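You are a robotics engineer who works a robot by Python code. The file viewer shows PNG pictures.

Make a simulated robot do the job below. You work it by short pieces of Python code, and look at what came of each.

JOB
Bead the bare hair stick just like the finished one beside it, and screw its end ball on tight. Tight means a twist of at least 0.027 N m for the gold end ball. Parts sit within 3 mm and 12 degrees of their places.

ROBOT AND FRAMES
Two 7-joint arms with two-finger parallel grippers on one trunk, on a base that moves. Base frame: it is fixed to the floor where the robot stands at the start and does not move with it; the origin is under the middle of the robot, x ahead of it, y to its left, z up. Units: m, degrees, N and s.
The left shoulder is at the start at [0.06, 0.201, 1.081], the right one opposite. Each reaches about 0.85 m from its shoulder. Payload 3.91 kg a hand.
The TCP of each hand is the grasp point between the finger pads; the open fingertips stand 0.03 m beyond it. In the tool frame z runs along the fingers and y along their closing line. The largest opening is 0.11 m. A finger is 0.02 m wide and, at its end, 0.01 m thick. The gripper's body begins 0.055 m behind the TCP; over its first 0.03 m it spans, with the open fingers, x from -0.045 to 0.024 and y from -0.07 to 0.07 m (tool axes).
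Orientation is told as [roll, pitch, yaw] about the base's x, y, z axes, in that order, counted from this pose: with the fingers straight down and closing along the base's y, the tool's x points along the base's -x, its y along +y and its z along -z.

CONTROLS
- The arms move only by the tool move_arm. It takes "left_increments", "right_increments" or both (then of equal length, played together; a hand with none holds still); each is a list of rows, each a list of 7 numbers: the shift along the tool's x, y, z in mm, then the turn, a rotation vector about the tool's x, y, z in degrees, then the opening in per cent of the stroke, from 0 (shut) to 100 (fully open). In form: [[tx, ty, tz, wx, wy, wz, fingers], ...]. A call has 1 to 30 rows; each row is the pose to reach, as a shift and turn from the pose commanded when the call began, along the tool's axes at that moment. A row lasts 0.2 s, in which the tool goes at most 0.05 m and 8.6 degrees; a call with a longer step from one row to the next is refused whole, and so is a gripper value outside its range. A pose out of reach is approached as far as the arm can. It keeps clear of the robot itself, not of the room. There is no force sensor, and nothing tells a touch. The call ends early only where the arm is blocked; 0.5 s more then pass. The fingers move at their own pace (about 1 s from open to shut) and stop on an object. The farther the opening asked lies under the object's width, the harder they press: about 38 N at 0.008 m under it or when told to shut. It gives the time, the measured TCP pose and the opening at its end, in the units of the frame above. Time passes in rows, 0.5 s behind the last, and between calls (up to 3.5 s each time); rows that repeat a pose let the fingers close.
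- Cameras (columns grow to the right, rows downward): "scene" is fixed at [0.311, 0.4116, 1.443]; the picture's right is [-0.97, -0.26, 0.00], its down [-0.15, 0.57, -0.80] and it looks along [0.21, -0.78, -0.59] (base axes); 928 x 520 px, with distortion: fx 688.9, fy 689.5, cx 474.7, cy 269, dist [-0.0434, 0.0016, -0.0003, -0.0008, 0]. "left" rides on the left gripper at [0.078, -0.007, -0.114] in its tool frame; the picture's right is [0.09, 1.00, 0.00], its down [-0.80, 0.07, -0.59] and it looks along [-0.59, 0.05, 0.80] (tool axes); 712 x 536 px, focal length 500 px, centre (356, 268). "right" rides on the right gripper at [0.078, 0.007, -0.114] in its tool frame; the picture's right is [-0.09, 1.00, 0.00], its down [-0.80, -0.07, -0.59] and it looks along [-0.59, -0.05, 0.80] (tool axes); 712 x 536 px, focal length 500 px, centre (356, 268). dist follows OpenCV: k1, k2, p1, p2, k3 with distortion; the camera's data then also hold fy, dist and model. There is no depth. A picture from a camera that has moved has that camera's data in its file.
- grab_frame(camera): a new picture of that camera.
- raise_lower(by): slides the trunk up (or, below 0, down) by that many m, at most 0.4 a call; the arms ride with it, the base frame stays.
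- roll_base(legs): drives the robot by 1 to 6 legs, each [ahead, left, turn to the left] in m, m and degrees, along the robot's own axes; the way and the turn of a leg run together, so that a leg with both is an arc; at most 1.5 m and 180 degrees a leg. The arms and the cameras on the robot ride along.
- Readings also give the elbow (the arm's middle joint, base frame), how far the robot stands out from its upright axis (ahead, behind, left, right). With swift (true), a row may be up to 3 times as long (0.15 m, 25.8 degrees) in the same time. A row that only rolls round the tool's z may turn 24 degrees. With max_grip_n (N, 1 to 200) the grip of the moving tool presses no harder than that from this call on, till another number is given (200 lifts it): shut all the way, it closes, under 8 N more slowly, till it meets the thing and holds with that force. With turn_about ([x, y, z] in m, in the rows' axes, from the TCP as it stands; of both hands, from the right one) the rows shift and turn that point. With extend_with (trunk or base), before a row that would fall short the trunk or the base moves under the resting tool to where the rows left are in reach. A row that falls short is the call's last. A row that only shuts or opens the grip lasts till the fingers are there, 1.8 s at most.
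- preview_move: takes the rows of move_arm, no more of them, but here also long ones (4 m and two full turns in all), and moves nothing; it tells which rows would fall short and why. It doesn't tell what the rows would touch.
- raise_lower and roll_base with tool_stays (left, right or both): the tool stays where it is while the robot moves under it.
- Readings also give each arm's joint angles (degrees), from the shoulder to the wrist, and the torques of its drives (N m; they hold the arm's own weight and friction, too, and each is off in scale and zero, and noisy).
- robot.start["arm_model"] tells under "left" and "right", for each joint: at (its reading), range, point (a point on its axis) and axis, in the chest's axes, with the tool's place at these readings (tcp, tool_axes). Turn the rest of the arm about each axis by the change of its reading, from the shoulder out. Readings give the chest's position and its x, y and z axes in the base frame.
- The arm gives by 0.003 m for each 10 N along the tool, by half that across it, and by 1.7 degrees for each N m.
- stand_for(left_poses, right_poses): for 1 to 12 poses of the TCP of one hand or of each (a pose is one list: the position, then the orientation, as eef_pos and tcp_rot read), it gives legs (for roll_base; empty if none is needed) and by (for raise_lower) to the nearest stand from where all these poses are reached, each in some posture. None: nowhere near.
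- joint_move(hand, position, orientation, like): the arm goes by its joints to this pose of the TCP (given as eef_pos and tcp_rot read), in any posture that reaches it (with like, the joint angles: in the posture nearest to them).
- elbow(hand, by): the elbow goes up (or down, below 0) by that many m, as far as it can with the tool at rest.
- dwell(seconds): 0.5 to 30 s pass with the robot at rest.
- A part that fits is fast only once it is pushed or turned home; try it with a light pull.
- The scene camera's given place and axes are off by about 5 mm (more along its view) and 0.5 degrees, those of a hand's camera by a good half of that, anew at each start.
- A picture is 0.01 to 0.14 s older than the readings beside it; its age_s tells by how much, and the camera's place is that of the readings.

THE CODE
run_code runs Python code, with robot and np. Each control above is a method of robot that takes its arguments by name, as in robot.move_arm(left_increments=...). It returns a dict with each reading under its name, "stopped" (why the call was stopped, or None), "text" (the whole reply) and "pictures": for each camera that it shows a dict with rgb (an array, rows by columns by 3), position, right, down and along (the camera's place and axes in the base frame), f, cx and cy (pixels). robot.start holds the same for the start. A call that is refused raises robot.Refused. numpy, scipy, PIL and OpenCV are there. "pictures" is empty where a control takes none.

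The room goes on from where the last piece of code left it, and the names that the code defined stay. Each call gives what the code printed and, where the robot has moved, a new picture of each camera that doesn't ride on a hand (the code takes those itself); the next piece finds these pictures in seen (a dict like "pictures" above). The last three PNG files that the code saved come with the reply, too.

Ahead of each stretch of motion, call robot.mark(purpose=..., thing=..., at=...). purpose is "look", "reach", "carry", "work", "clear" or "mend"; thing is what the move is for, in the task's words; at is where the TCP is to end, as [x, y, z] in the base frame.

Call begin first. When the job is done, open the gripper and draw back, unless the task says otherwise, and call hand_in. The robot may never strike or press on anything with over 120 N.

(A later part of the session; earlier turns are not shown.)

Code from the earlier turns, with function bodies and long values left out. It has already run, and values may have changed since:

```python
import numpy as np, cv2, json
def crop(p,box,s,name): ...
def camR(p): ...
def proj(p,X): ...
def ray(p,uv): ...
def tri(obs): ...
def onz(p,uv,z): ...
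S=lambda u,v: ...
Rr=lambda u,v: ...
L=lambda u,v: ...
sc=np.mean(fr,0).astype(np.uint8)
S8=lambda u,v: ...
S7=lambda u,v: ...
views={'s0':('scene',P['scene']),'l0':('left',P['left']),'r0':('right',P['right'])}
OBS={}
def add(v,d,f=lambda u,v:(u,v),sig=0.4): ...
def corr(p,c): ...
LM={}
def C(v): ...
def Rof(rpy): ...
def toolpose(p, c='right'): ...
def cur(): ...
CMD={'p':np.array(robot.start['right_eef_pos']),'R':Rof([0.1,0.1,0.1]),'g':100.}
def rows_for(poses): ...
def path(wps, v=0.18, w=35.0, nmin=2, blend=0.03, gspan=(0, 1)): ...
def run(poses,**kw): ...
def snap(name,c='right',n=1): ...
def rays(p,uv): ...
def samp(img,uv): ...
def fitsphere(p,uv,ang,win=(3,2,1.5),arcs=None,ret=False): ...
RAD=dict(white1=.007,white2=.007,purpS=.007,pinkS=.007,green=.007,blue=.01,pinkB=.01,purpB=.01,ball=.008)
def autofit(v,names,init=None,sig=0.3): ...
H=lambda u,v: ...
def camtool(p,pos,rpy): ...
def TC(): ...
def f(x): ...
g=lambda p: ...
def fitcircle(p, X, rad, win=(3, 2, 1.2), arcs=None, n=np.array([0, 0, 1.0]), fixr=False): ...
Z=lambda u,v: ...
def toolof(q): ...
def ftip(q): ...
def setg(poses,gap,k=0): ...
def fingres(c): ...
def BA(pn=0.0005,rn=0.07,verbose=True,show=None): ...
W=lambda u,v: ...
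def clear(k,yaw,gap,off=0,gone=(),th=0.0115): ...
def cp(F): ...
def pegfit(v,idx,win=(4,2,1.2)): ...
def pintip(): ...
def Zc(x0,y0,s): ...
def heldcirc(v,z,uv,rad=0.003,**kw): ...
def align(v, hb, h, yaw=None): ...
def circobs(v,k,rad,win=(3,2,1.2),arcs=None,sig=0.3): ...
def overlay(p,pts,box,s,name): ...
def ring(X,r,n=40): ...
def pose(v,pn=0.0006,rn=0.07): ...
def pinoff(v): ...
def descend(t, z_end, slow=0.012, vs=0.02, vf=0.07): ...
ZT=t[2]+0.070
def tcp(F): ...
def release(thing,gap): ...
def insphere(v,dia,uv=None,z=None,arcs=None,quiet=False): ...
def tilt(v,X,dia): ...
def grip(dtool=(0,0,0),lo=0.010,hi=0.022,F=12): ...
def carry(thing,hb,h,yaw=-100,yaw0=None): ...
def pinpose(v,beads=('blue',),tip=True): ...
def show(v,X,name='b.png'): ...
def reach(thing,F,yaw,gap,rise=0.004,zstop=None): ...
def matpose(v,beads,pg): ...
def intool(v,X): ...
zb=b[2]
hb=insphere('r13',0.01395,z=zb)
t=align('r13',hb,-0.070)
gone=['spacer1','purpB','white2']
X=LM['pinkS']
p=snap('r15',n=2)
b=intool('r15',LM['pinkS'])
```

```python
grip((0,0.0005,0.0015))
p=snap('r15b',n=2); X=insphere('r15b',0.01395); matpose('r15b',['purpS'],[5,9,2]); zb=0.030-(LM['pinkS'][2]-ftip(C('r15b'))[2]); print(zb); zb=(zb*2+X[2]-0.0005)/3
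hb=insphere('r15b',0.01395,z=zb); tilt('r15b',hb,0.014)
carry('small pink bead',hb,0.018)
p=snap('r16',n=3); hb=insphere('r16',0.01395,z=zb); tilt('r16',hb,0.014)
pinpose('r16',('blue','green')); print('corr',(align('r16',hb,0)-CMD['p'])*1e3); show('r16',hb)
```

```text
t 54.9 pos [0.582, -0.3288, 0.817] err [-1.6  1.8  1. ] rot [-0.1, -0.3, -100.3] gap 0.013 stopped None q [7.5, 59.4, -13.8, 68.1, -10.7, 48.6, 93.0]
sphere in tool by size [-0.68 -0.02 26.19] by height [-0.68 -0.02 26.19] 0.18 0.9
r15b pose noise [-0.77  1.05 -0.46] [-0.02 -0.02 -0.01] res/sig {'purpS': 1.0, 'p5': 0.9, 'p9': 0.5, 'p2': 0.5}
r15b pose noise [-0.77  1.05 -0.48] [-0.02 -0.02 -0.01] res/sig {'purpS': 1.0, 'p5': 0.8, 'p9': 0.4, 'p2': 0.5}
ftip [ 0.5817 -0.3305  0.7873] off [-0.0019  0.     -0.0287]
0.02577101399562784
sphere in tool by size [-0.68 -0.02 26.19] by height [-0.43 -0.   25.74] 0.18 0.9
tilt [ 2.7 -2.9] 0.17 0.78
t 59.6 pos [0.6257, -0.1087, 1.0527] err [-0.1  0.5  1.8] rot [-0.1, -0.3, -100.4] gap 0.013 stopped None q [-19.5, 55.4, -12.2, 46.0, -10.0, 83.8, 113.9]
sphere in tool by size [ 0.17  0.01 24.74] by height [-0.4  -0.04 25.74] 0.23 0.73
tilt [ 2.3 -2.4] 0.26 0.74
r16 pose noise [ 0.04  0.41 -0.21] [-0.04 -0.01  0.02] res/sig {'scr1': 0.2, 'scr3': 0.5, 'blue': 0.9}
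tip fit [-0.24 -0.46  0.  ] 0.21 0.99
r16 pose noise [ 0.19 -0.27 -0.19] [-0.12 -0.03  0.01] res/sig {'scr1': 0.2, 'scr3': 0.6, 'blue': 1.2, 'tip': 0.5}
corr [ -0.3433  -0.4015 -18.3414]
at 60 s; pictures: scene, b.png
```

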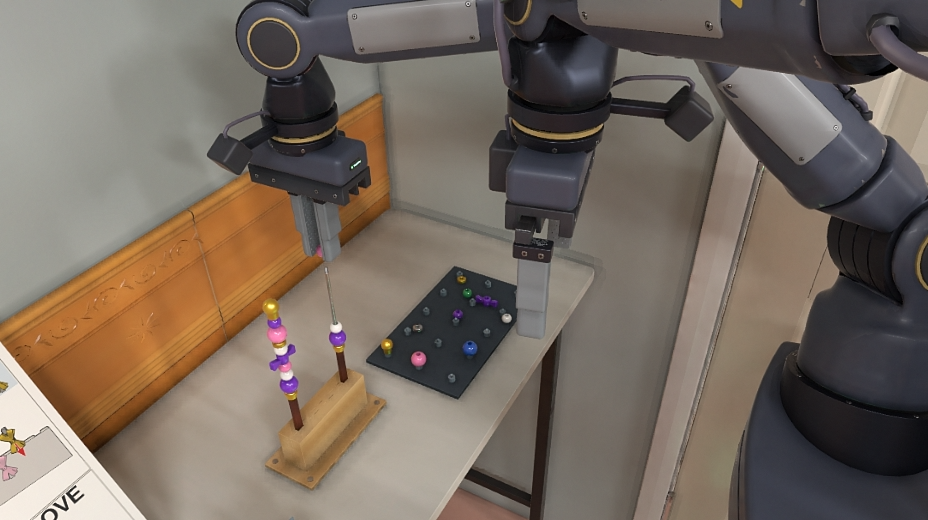

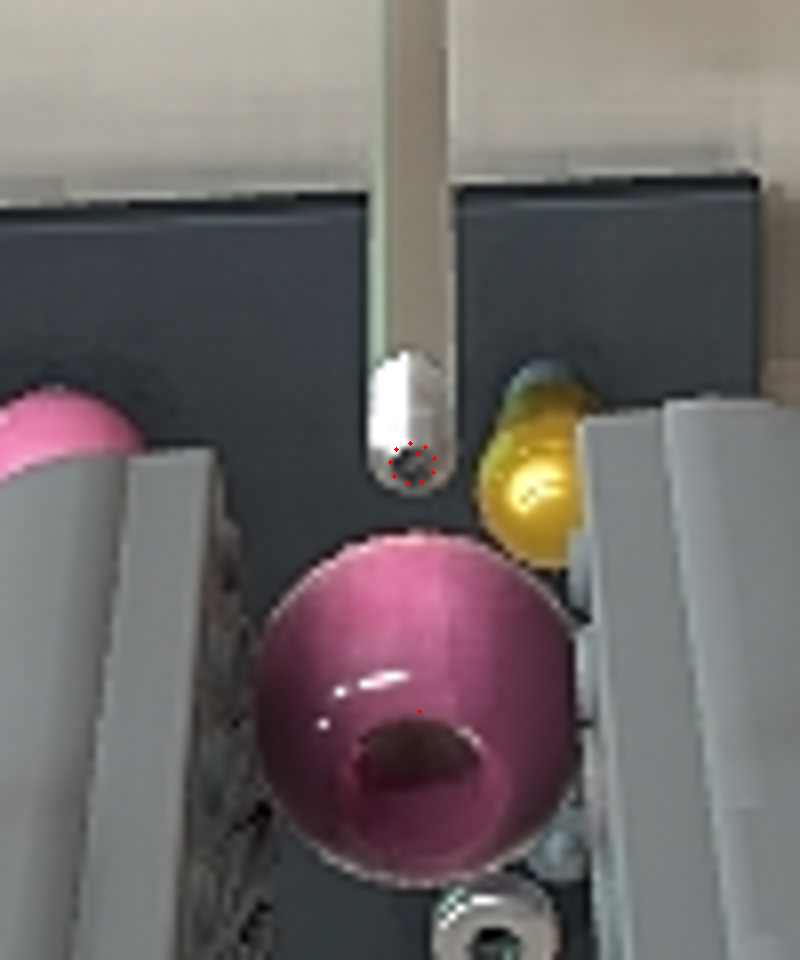

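```python
t=align('r16',hb,-0.070)
r=run(descend(t,ZT-0.070,slow=0.021,vs=0.03))
p=snap('r17',n=1); crop(p,(206,60,506,330),3,'a.png')
crop(sc,(262,335,302,380),24,'b.png')
crop(views['r12'][1],(322,85,462,165),11,'c.png')
```

```text
t 62.0 pos [0.625, -0.1088, 0.9629] err [-0.4  0.8 -0. ] rot [0.2, -0.2, -100.2] gap 0.013 stopped None q [-17.5, 59.2, -12.7, 54.9, -9.7, 70.3, 114.4]
at 62 s; pictures: scene, a.png, b.png, c.png
```

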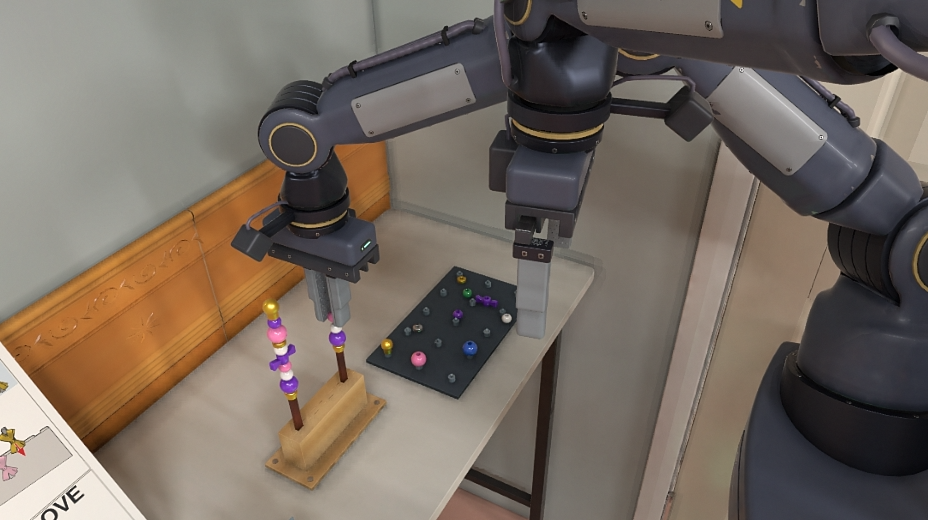

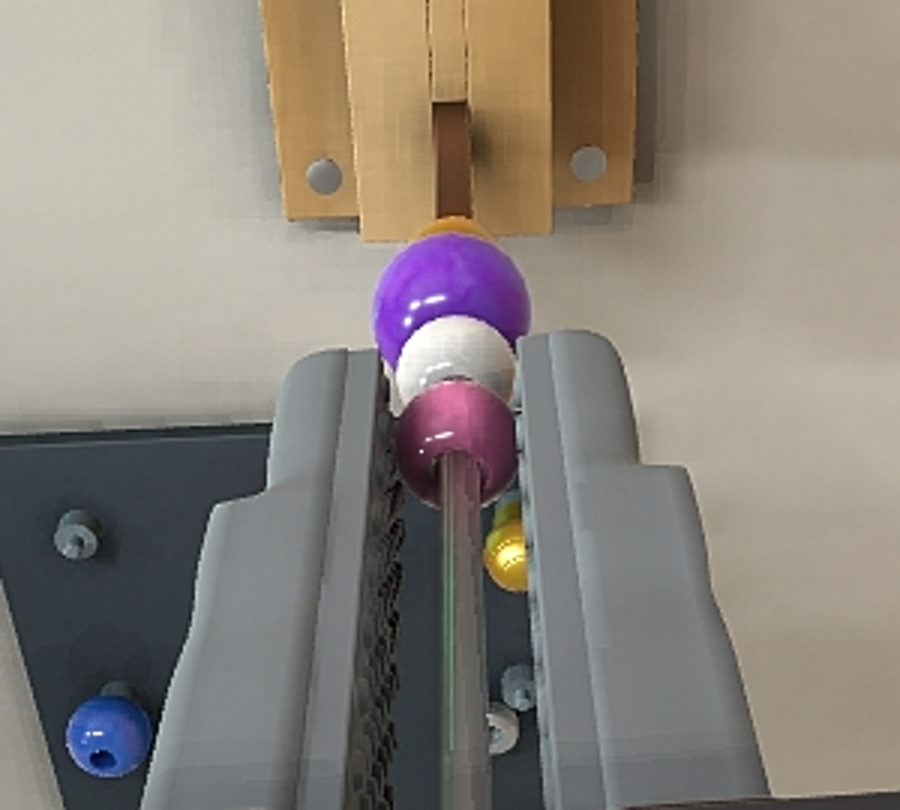

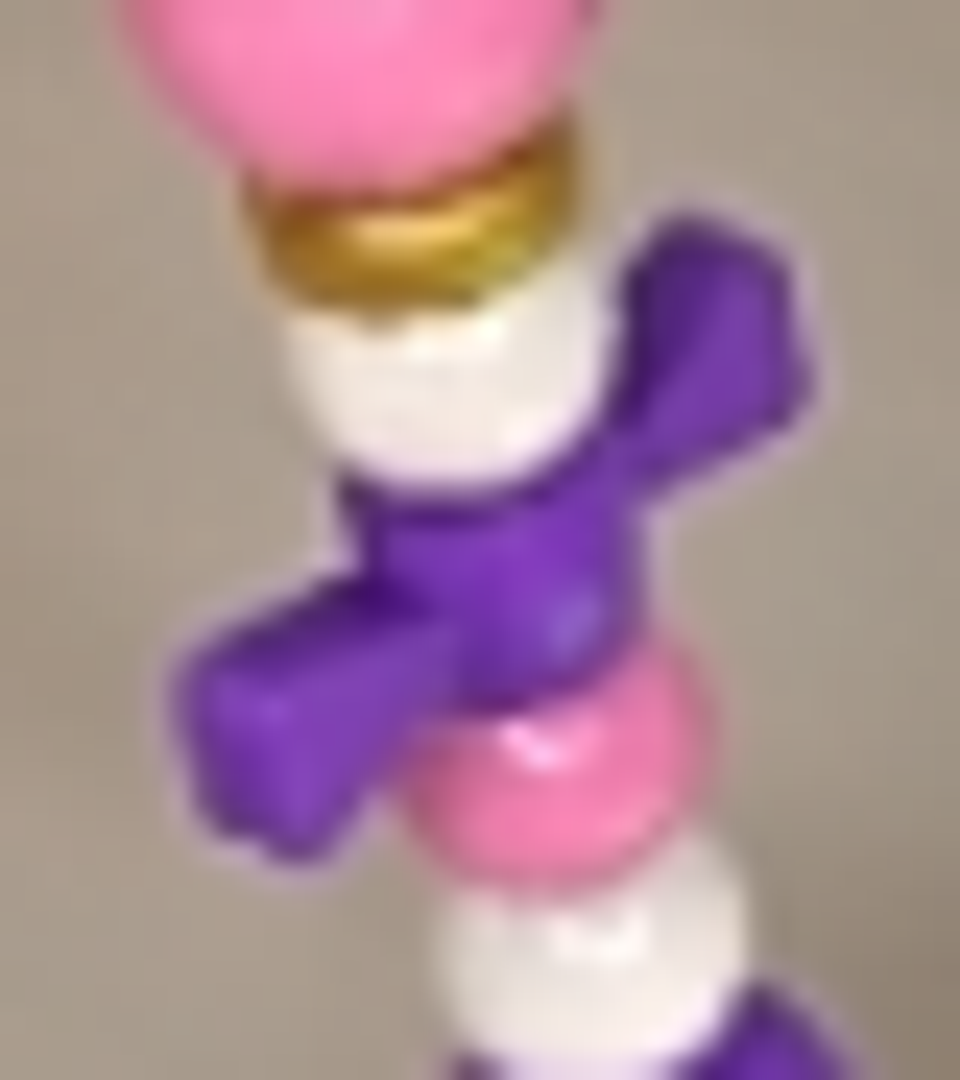

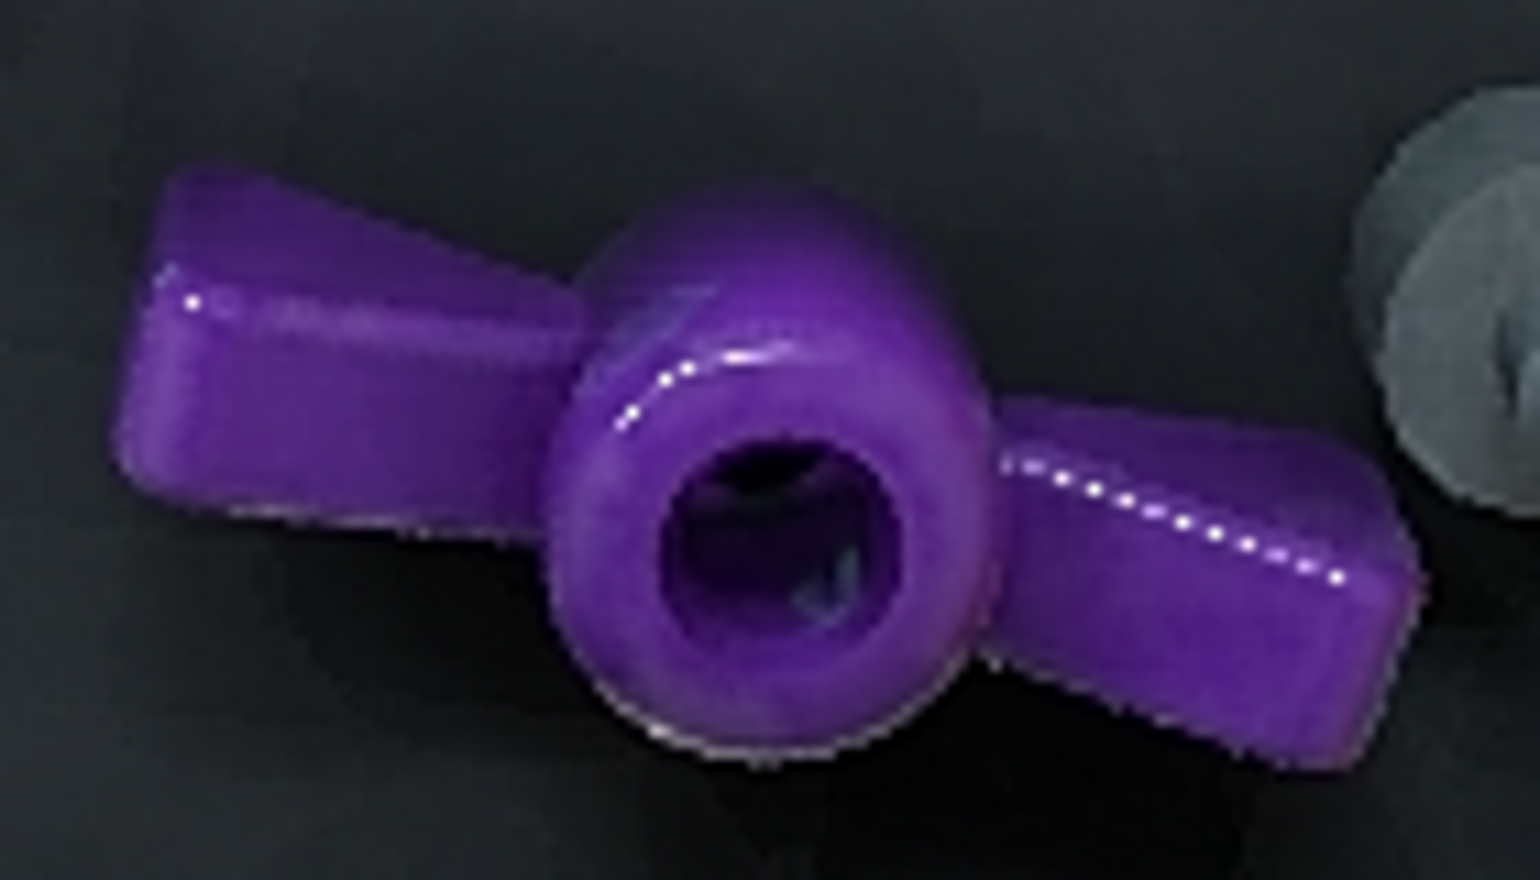

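```python
Zb=Zc(322,85,11); q=C('r12')
X,e=tri([(q,Zb(781,555)),(C('r1'),W(371,568)),(C('r15'),H(363,626))]); print('bow top',X,e); LM['bowT']=X
print('hub r',fitcircle(q,X-[0,0,.002],0.006,arcs=[(30,150)]))
a=onz(q,Zb(135,385),X[2]-.0015); b_=onz(q,Zb(1380,680),X[2]-.0015); bowaz=np.degrees(np.arctan2(*(b_-a)[1::-1])); print(a,b_,bowaz,np.linalg.norm(a-b_))
w1,w2=a,b_
# finished stick
q=C('s0'); q['rgb']=sc
Z20=Zc(270,365,20); ZB=Zc(255,290,12)
fin={}
for k,uv,d in[('purpB',Z20(380,385),.02),('white',Z20(335,190),.014),('pinkS',ZB(362,915),.014),('white2',ZB(310,705),.014),('pinkB',ZB(264,525),.02),('purpS',ZB(232,390),.014),('ball',ZB(190,200),.016)]: fin[k]=uv
u,a_,m,fr=fitsphere(q,fin['purpB'],.01/.75,win=(2,1.2),arcs=[(330,50),(110,210)]); fin['purpB']=u
F0=onz(q,u,0.8888+0.006+0.0095); print('finished axis',F0,'az',np.degrees(np.arctan2(*(F0-LM['tip'])[1::-1])),np.linalg.norm((F0-LM['tip'])[:2]))
def zof(q,uv,xy):
    d=ray(q,uv); o=q['position']; t=(xy[:2]-o[:2])@d[:2]/(d[:2]@d[:2]); X=o+t*d; return X[2],np.round((X[:2]-xy[:2])*1e3,1)
for k,uv in fin.items(): print(k,zof(q,uv,F0))
Z24=Zc(262,335,24); zc=zof(q,Z24(497,545),F0)[0]; print('bow z',zc)
a=onz(q,Z24(240,690),zc+.004); b_=onz(q,Z24(730,245),zc+.004); print(a,b_,np.degrees(np.arctan2(*(a-b_)[1::-1])),np.linalg.norm(a-b_))
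print('stand az',np.degrees(np.arctan2(*(LM['scr2']-LM['scr1'])[1::-1])))
def bowpts(c,az):
    u=np.array([np.cos(np.radians(az)),np.sin(np.radians(az)),0]); v=np.array([-u[1],u[0],0]); z=np.array([0,0,1.])
    P_=[]
    for s in(-1,1):
        for tt in np.linspace(-1,1,7):
            for e in(-1,1): P_+=[c+s*.0175*u+e*.003*v+tt*.0048*z, c+s*.0175*u+tt*.003*v+e*.0048*z]
    return np.array(P_)
overlay(q,bowpts(np.r_[F0[:2],zc],77.3),(262,335,302,380),20,'a.png')
LM['bow']=np.r_[LM['bowT'][:2],0.792]
gone=['spacer1','purpB','white2','pinkS']
for off in(0,-.002,.002): print(off,' '.join(f'{y}:{clear("bow",y,.022,off,gone=gone):.1f}' for y in range(-40,21,5)))
```

```text
bow top [ 0.5101 -0.3533  0.7976] [array([-0. , -0.4]), array([ 0.1, -0.2]), array([0.4, 0.5])]
hub r (array([ 0.5102, -0.3539,  0.7956]), np.float64(0.006066263708119196), np.float64(0.1510429619144213), np.float64(1.0))
[ 0.4935 -0.3508  0.7961] [ 0.5263 -0.3562  0.7961] -9.39227429000494 0.03319558043388577
finished axis [ 0.6438 -0.0281  0.9043] az 77.47692450801505 0.08444508269321227
purpB (np.float64(0.9043000000000001), array([0., 0.]))
white (np.float64(0.9186388595722516), array([0., 0.]))
pinkS (np.float64(0.9306370813138496), array([-0.3, -0.2]))
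white2 (np.float64(0.9556342352208655), array([-0.1, -0.1]))
pinkB (np.float64(0.9762731063176855), array([0.2, 0.1]))
purpS (np.float64(0.991216696760091), array([0.2, 0.1]))
ball (np.float64(1.0115336781786473), array([0.1, 0. ]))
bow z 0.9430864093568332
[ 0.6475 -0.0136  0.9471] [ 0.6404 -0.0441  0.9471] 76.87922476293151 0.031391872637719594
stand az 76.8653925285589
0 -40:-3.4 -35:-2.0 -30:-0.7 -25:0.5 -20:1.5 -15:2.4 -10:3.2 -5:3.9 0:4.5 5:5.3 10:6.2 15:6.6 20:5.7
-0.002 -40:-1.4 -35:0.0 -30:1.3 -25:2.5 -20:3.5 -15:4.4 -10:5.2 -5:5.9 0:6.5 5:7.2 10:8.0 15:6.2 20:4.4
0.002 -40:-5.0 -35:-4.0 -30:-2.7 -25:-1.5 -20:-0.5 -15:0.4 -10:1.2 -5:1.9 0:2.6 5:3.4 10:4.5 15:5.0 20:3.9
at 62 s; pictures: a.png
```

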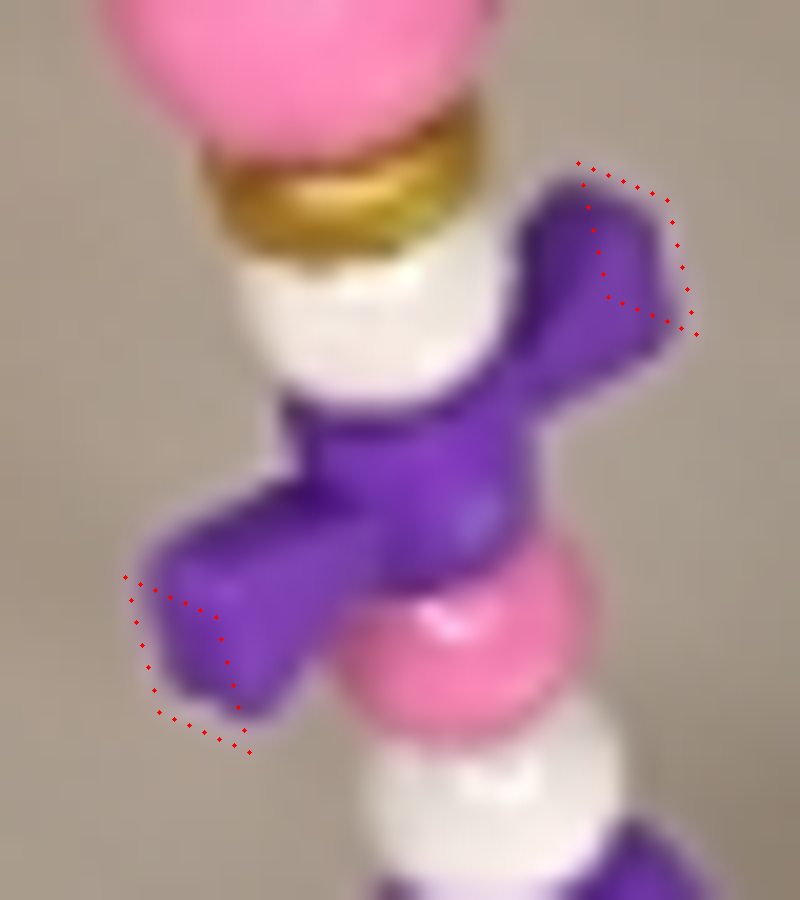

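```python
release('small pink bead',0.022)
OFF=np.array([-0.0003,-0.0004,-0.0290])
X=LM['bow']; yb=-7.; F=np.r_[X[:2]-0.0012*np.array([np.cos(np.radians(yb)),np.sin(np.radians(yb))]),0.7878]
reach('purple bow',F,yb,0.022)
p=snap('r18',n=2); crop(p,(0,0,712,400),2,'a.png'); crop(p,(296,130,416,280),7,'b.png')
matpose('r18',['white1','purpS','green'],[0,1,2,3,5]); b=intool('r18',LM['bowT'])
```

```text
t 63.2 pos [0.6256, -0.1079, 0.964] err [0.2 1.7 1.1] rot [0.1, -0.2, -100.2] gap 0.022 stopped None q [-17.5, 59.2, -12.7, 54.9, -9.7, 70.4, 114.4]
t 69.1 pos [0.5093, -0.3525, 0.8181] err [0.1 0.3 1.3] rot [0.1, 0.1, -7.3] gap 0.022 stopped None q [20.7, 49.1, 1.5, 86.1, -30.8, 41.9, 10.2]
r18 pose noise [ 1.31  0.3  -0.54] [-0.01  0.07 -0.02] res/sig {'white1': 1.5, 'purpS': 1.1, 'green': 0.5, 'p0': 0.5, 'p1': 0.7, 'p2': 0.2, 'p3': 0.7}
r18 pose noise [ 1.32  0.31 -0.54] [-0.01  0.07 -0.03] res/sig {'white1': 1.5, 'purpS': 1.0, 'green': 0.6, 'p0': 0.5, 'p1': 0.7, 'p2': 0.4, 'p3': 0.6, 'p5': 0.9}
ftip [ 0.5093 -0.3539  0.7887] off [ 0.     -0.0011 -0.0281]
in tool [-0.78  0.67 21.14]
at 69 s; pictures: scene, a.png, b.png
```

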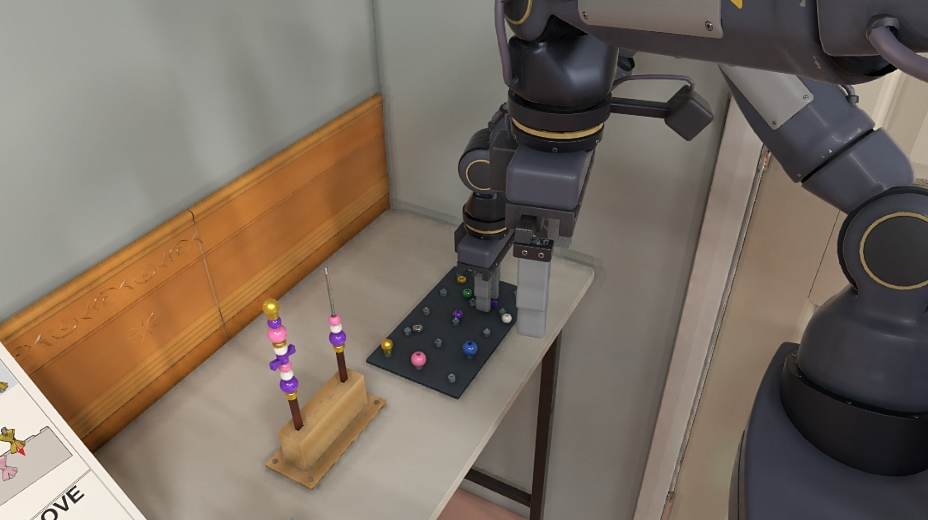

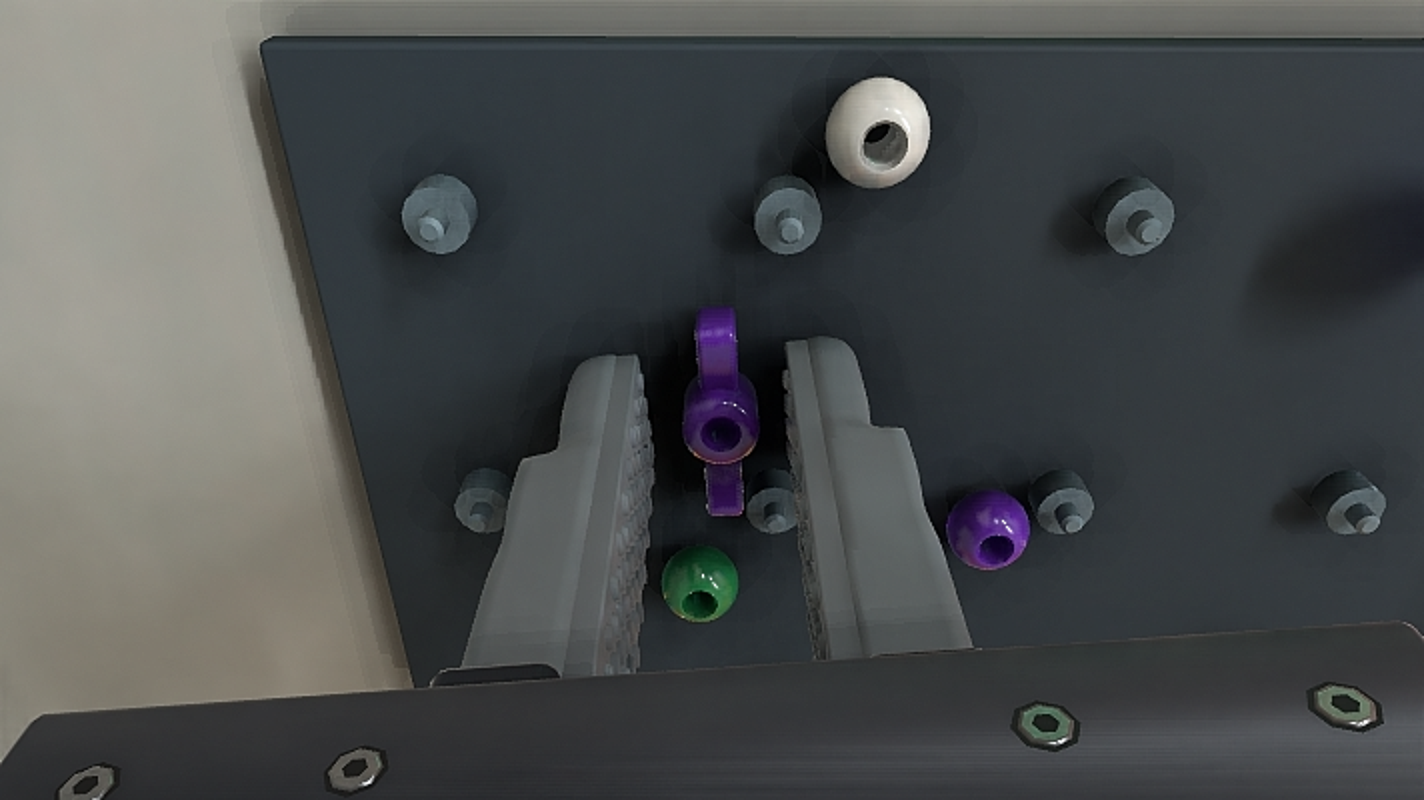

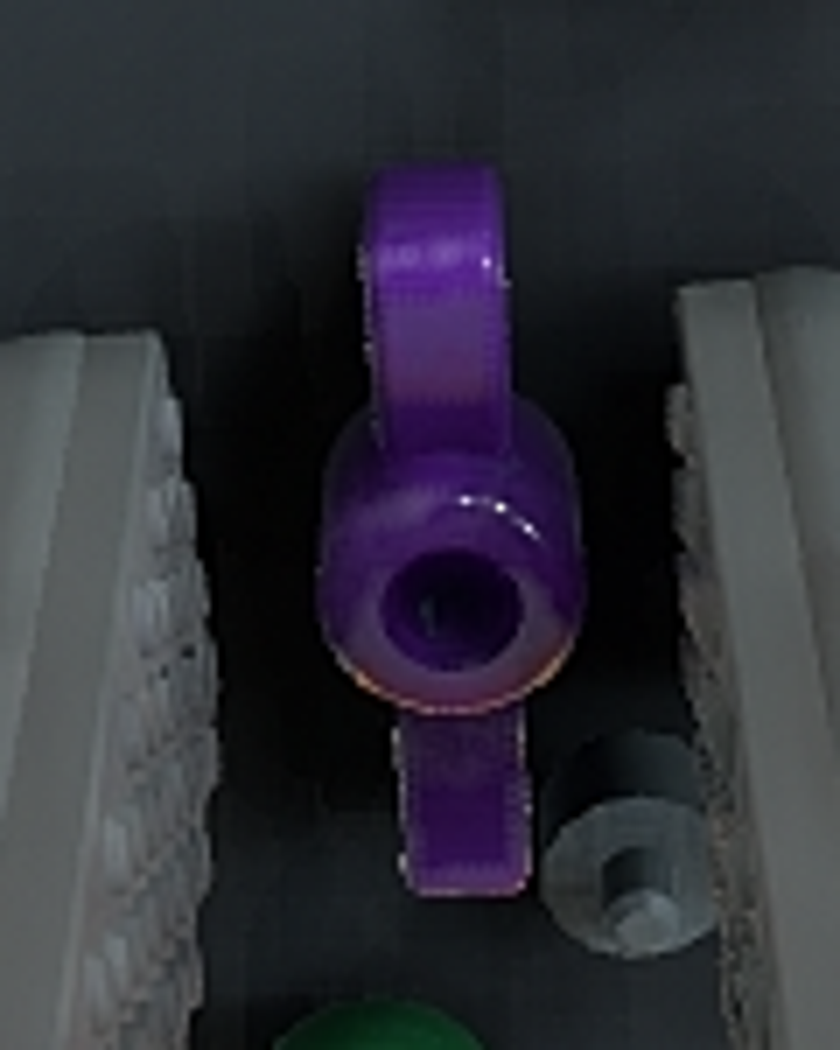

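```python
grip((0,0.0005,0.0007),lo=0.009,hi=0.014)
p=snap('r18b',n=2); matpose('r18b',['white1','purpS','green'],[0,1,2,5]); zt=0.030-(LM['bowT'][2]-ftip(C('r18b'))[2]); print(zt)
hb=heldcirc('r18b',zt,(358.5,217),win=(4,2,1.2))
crop(p,(296,130,416,280),7,'a.png')
carry('purple bow',hb,0.020,yaw=-100.5)
p=snap('r19',n=3); hb=heldcirc('r19',zt,proj(TC(),hb))
pinpose('r19',('blue','green'),tip=False); print('corr',(align('r19',hb,0)-CMD['p'])*1e3); 
q=C('r19'); pt,Rt=toolof(q)
overlay(q,np.r_[ring(LM['tip']-[0,0,.04],.002,10),ring(pt+Rt@hb,.003,12)],(296,90,416,280),6,'b.png')
```

```text
t 70.8 pos [0.5092, -0.3517, 0.8176] err [-0.1  0.6  1.5] rot [0.1, -0.3, -7.3] gap 0.0112 stopped None q [20.7, 49.1, 1.5, 86.4, -30.8, 41.3, 10.2]
r18b pose noise [-0.15  0.66  0.24] [-0.03  0.01  0.01] res/sig {'white1': 1.7, 'purpS': 0.8, 'green': 0.6, 'p0': 0.5, 'p1': 0.8, 'p2': 0.8, 'p5': 1.0}
r18b pose noise [-0.15  0.66  0.23] [-0.03  0.01  0.01] res/sig {'white1': 1.7, 'purpS': 0.8, 'green': 0.3, 'p0': 0.6, 'p1': 0.7, 'p2': 0.8, 'p5': 0.9}
ftip [ 0.5093 -0.3533  0.7876] off [-0.     -0.0011 -0.0285]
0.020016358858420097
held hole in tool [-1.1475 -0.0118 20.0164] dia 6.16 0.18 0.86
t 76.2 pos [0.6272, -0.108, 1.0541] err [1.3 0.5 1.2] rot [-0.1, 0.0, -100.3] gap 0.0112 stopped None q [-18.9, 55.3, -10.7, 45.6, -10.9, 84.0, 114.3]
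held hole in tool [-1.0625 -0.0204 20.0164] dia 6.21 0.19 0.82
r19 pose noise [ 0.5  -0.03 -0.04] [0.01 0.01 0.07] res/sig {'scr1': 0.8, 'scr3': 0.6, 'blue': 0.6, 'green': 0.8}
r19 pose noise [ 0.5  -0.03 -0.04] [0.01 0.01 0.07] res/sig {'scr1': 0.8, 'scr3': 0.6, 'blue': 0.6, 'green': 0.8}
corr [ -0.7256  -0.2621 -20.6465]
at 76 s; pictures: scene, a.png, b.png
```

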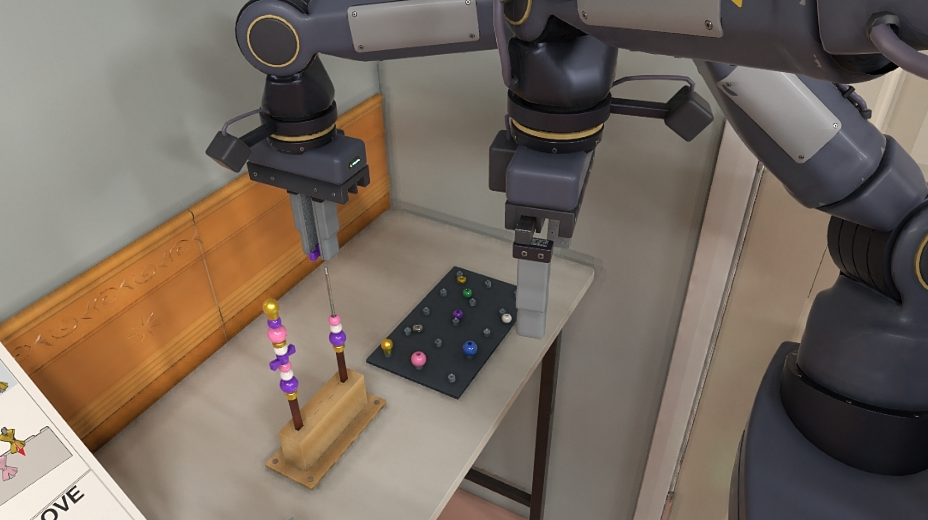

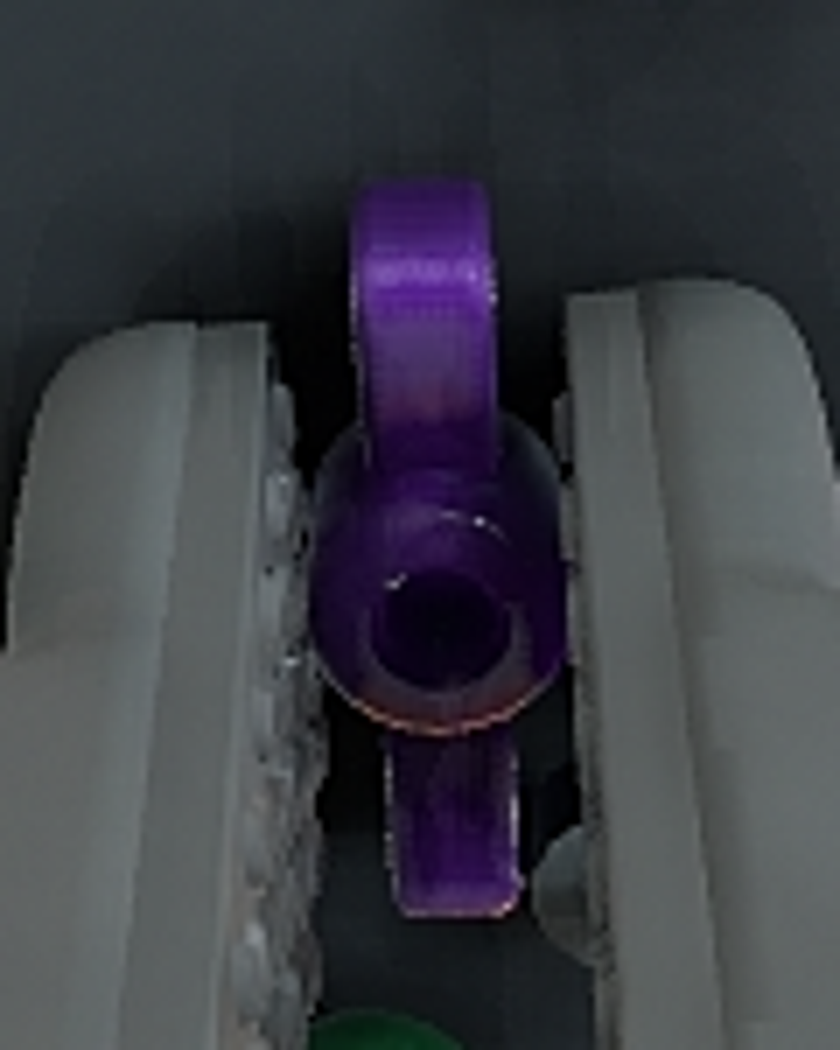

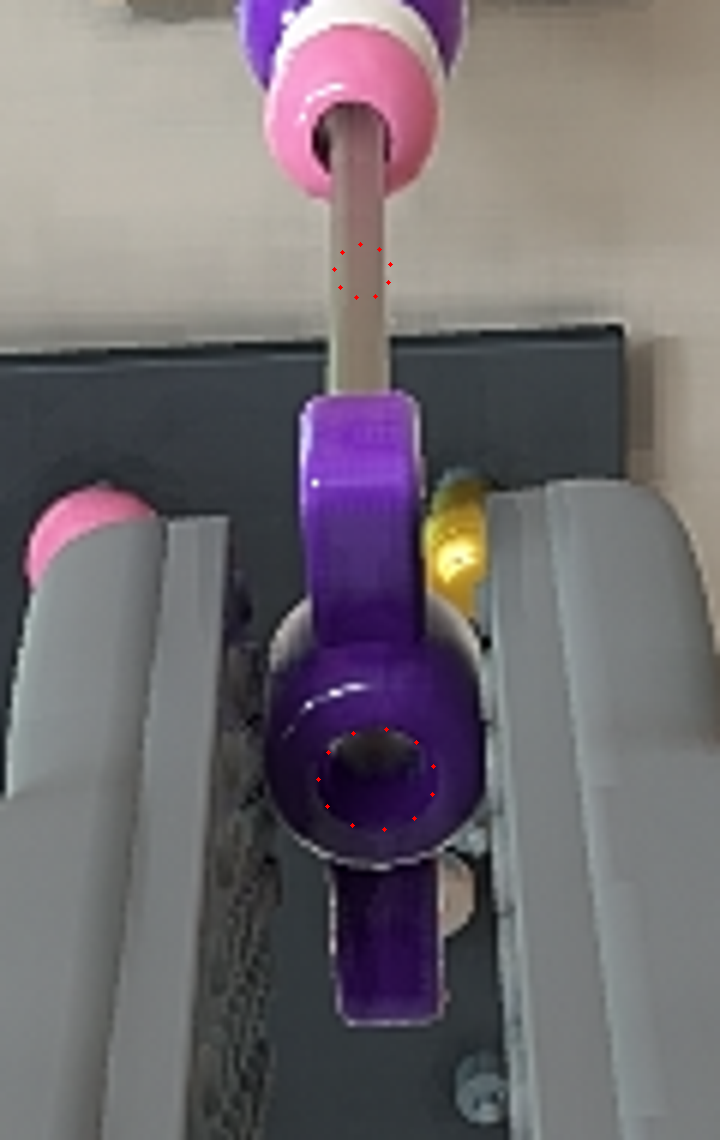

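```python
Zq=Zc(296,90,6); q=C('r19'); pt,Rt=toolof(q); ztop=(pt+Rt@hb)[2]
a=onz(q,Zq(362,484),ztop-.0015); b_=onz(q,Zq(391,1020),ztop-.0015); print('bow az',np.degrees(np.arctan2(*(a-b_)[1::-1])),np.linalg.norm(a-b_))
s19=snap('s19','scene',n=5); qs=C('s19')
crop(s19,(315,305,360,365),16,'a.png')
u,a_,m,fr=fitsphere(q,Zq(353,112),.007/.245,win=(3,2,1.2),arcs=[(330,70),(110,210)]); print(zof(q,u,LM['tip']+[-.0002,-.0003,0]),m,fr)
us,a_,m,fr=fitsphere(qs,proj(qs,np.r_[LM['tip'][:2],.9313]),.007/.79,win=(1.5,1.2),arcs=[(160,380)]); print(zof(qs,us,LM['tip']),a_*.79*2,m,fr)
print(tri([(q,u),(qs,us)]))
```

```text
bow az 77.30321761133625 0.032127915208902395
(np.float64(0.9297608411235755), array([-0.8,  0.2])) 0.11057947171431023 1.0
(np.float64(0.9303104951650291), array([-0., -0.])) 0.012689699441274412 0.09757992959874687 0.5178571428571429
(array([ 0.6248, -0.11  ,  0.9311]), [array([ 0.3, -0.5]), array([ 0.2, -0.1])])
at 76 s; pictures: a.png
```

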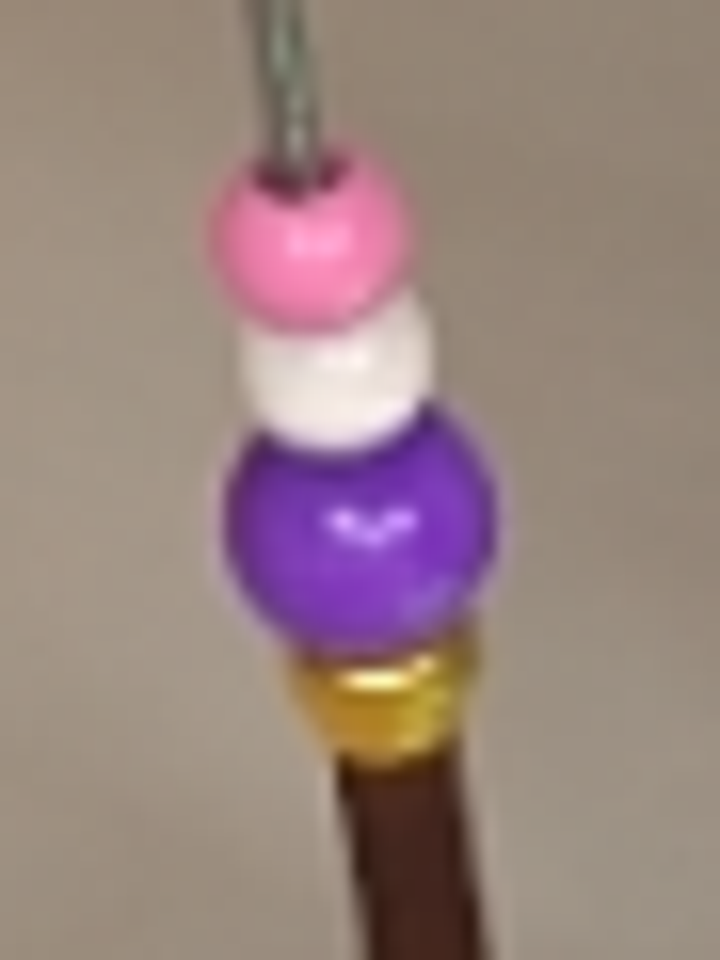

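```python
t=align('r19',hb,-0.0644)+[-0.0002,-0.0002,0]
r=run(descend(t,t[2],slow=0.023,vs=0.03))
p=snap('r20',n=1); crop(p,(206,60,506,330),3,'a.png')
s=snap('s20','scene',n=3); crop(s,(305,285,365,365),12,'b.png')
```

```text
t 79.2 pos [0.6253, -0.1076, 0.9695] err [0.3 1.3 1.6] rot [0.0, 0.0, -100.3] gap 0.0112 stopped None q [-17.0, 58.9, -11.3, 54.3, -10.6, 71.4, 114.8]
at 79 s; pictures: scene, a.png, b.png
```

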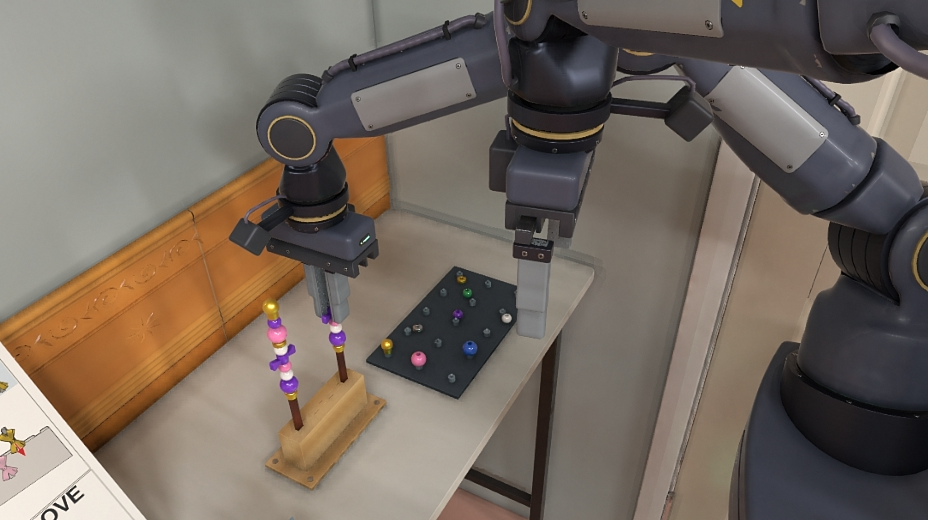

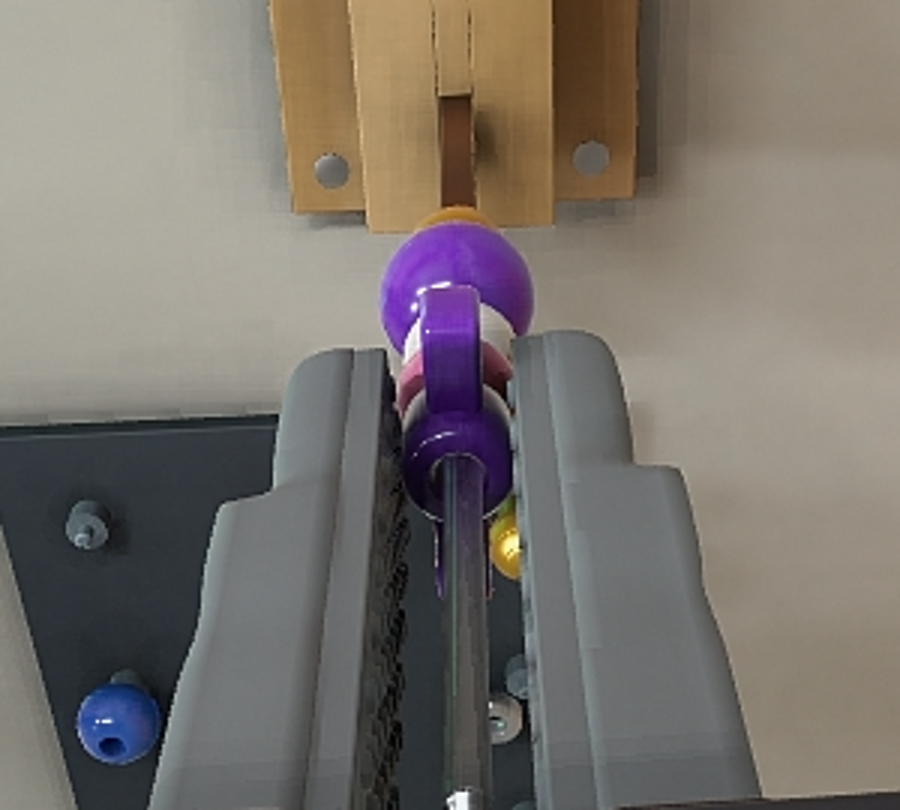

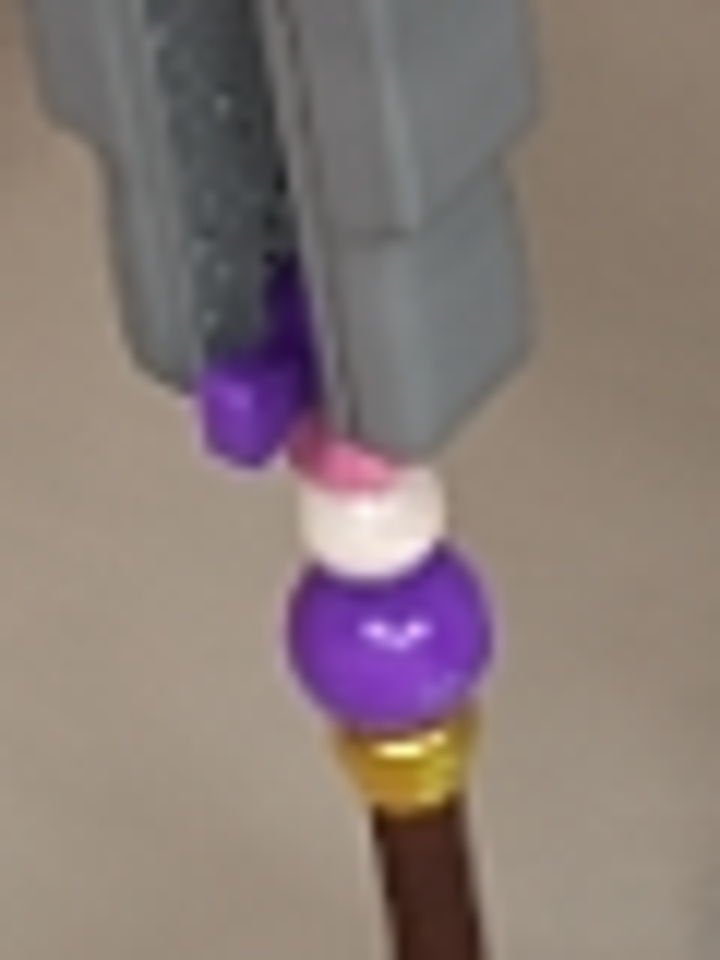

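```python
release('purple bow',0.024)
p=snap('r20b'); crop(p,(256,80,456,300),4,'b.png')
OFF=np.array([-0.0003,-0.0009,-0.0285])
X=LM['white1']; yb=-60.; F=np.r_[X[:2]-0.002*np.array([np.cos(np.radians(yb)),np.sin(np.radians(yb))]),0.7878]
reach('white bead',F,yb,0.024,rise=0.02)
p=snap('r21',n=2); crop(p,(0,0,712,400),2,'a.png')
Xb=insphere('r21',0.01395,uv=proj(TC(),[-.002,0,.026])); matpose('r21',['white1','purpS'],[1,2,4,5]); b=intool('r21',LM['white1'])
```

```text
t 80.2 pos [0.6258, -0.1074, 0.9684] err [0.8 1.5 0.5] rot [0.0, 0.0, -100.8] gap 0.0236 stopped None q [-17.0, 59.0, -11.4, 54.3, -10.5, 71.3, 115.3]
t 85.1 pos [0.4711, -0.3216, 0.817] err [-0.7 -0.4  0.7] rot [-0.1, 0.2, -60.1] gap 0.0236 stopped None q [11.5, 46.1, -8.7, 97.1, -23.7, 33.5, 62.4]
sphere in tool by size [-2.43  0.2  26.84] by height [-2.43  0.2  26.84] 0.1 1.0
r21 pose noise [ 0.2   0.38 -0.42] [-0.02  0.01  0.  ] res/sig {'white1': 0.4, 'purpS': 0.9, 'p1': 0.5, 'p2': 0.3, 'p5': 0.7}
r21 pose noise [ 0.2   0.38 -0.42] [-0.02  0.01 -0.  ] res/sig {'white1': 0.4, 'purpS': 0.9, 'p1': 0.5, 'p2': 0.3, 'p5': 0.8}
ftip [ 0.4713 -0.322   0.7876] off [-0.0005 -0.0009 -0.0287]
in tool [-2.12  0.18 26.36]
at 85 s; pictures: scene, b.png, a.png
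```

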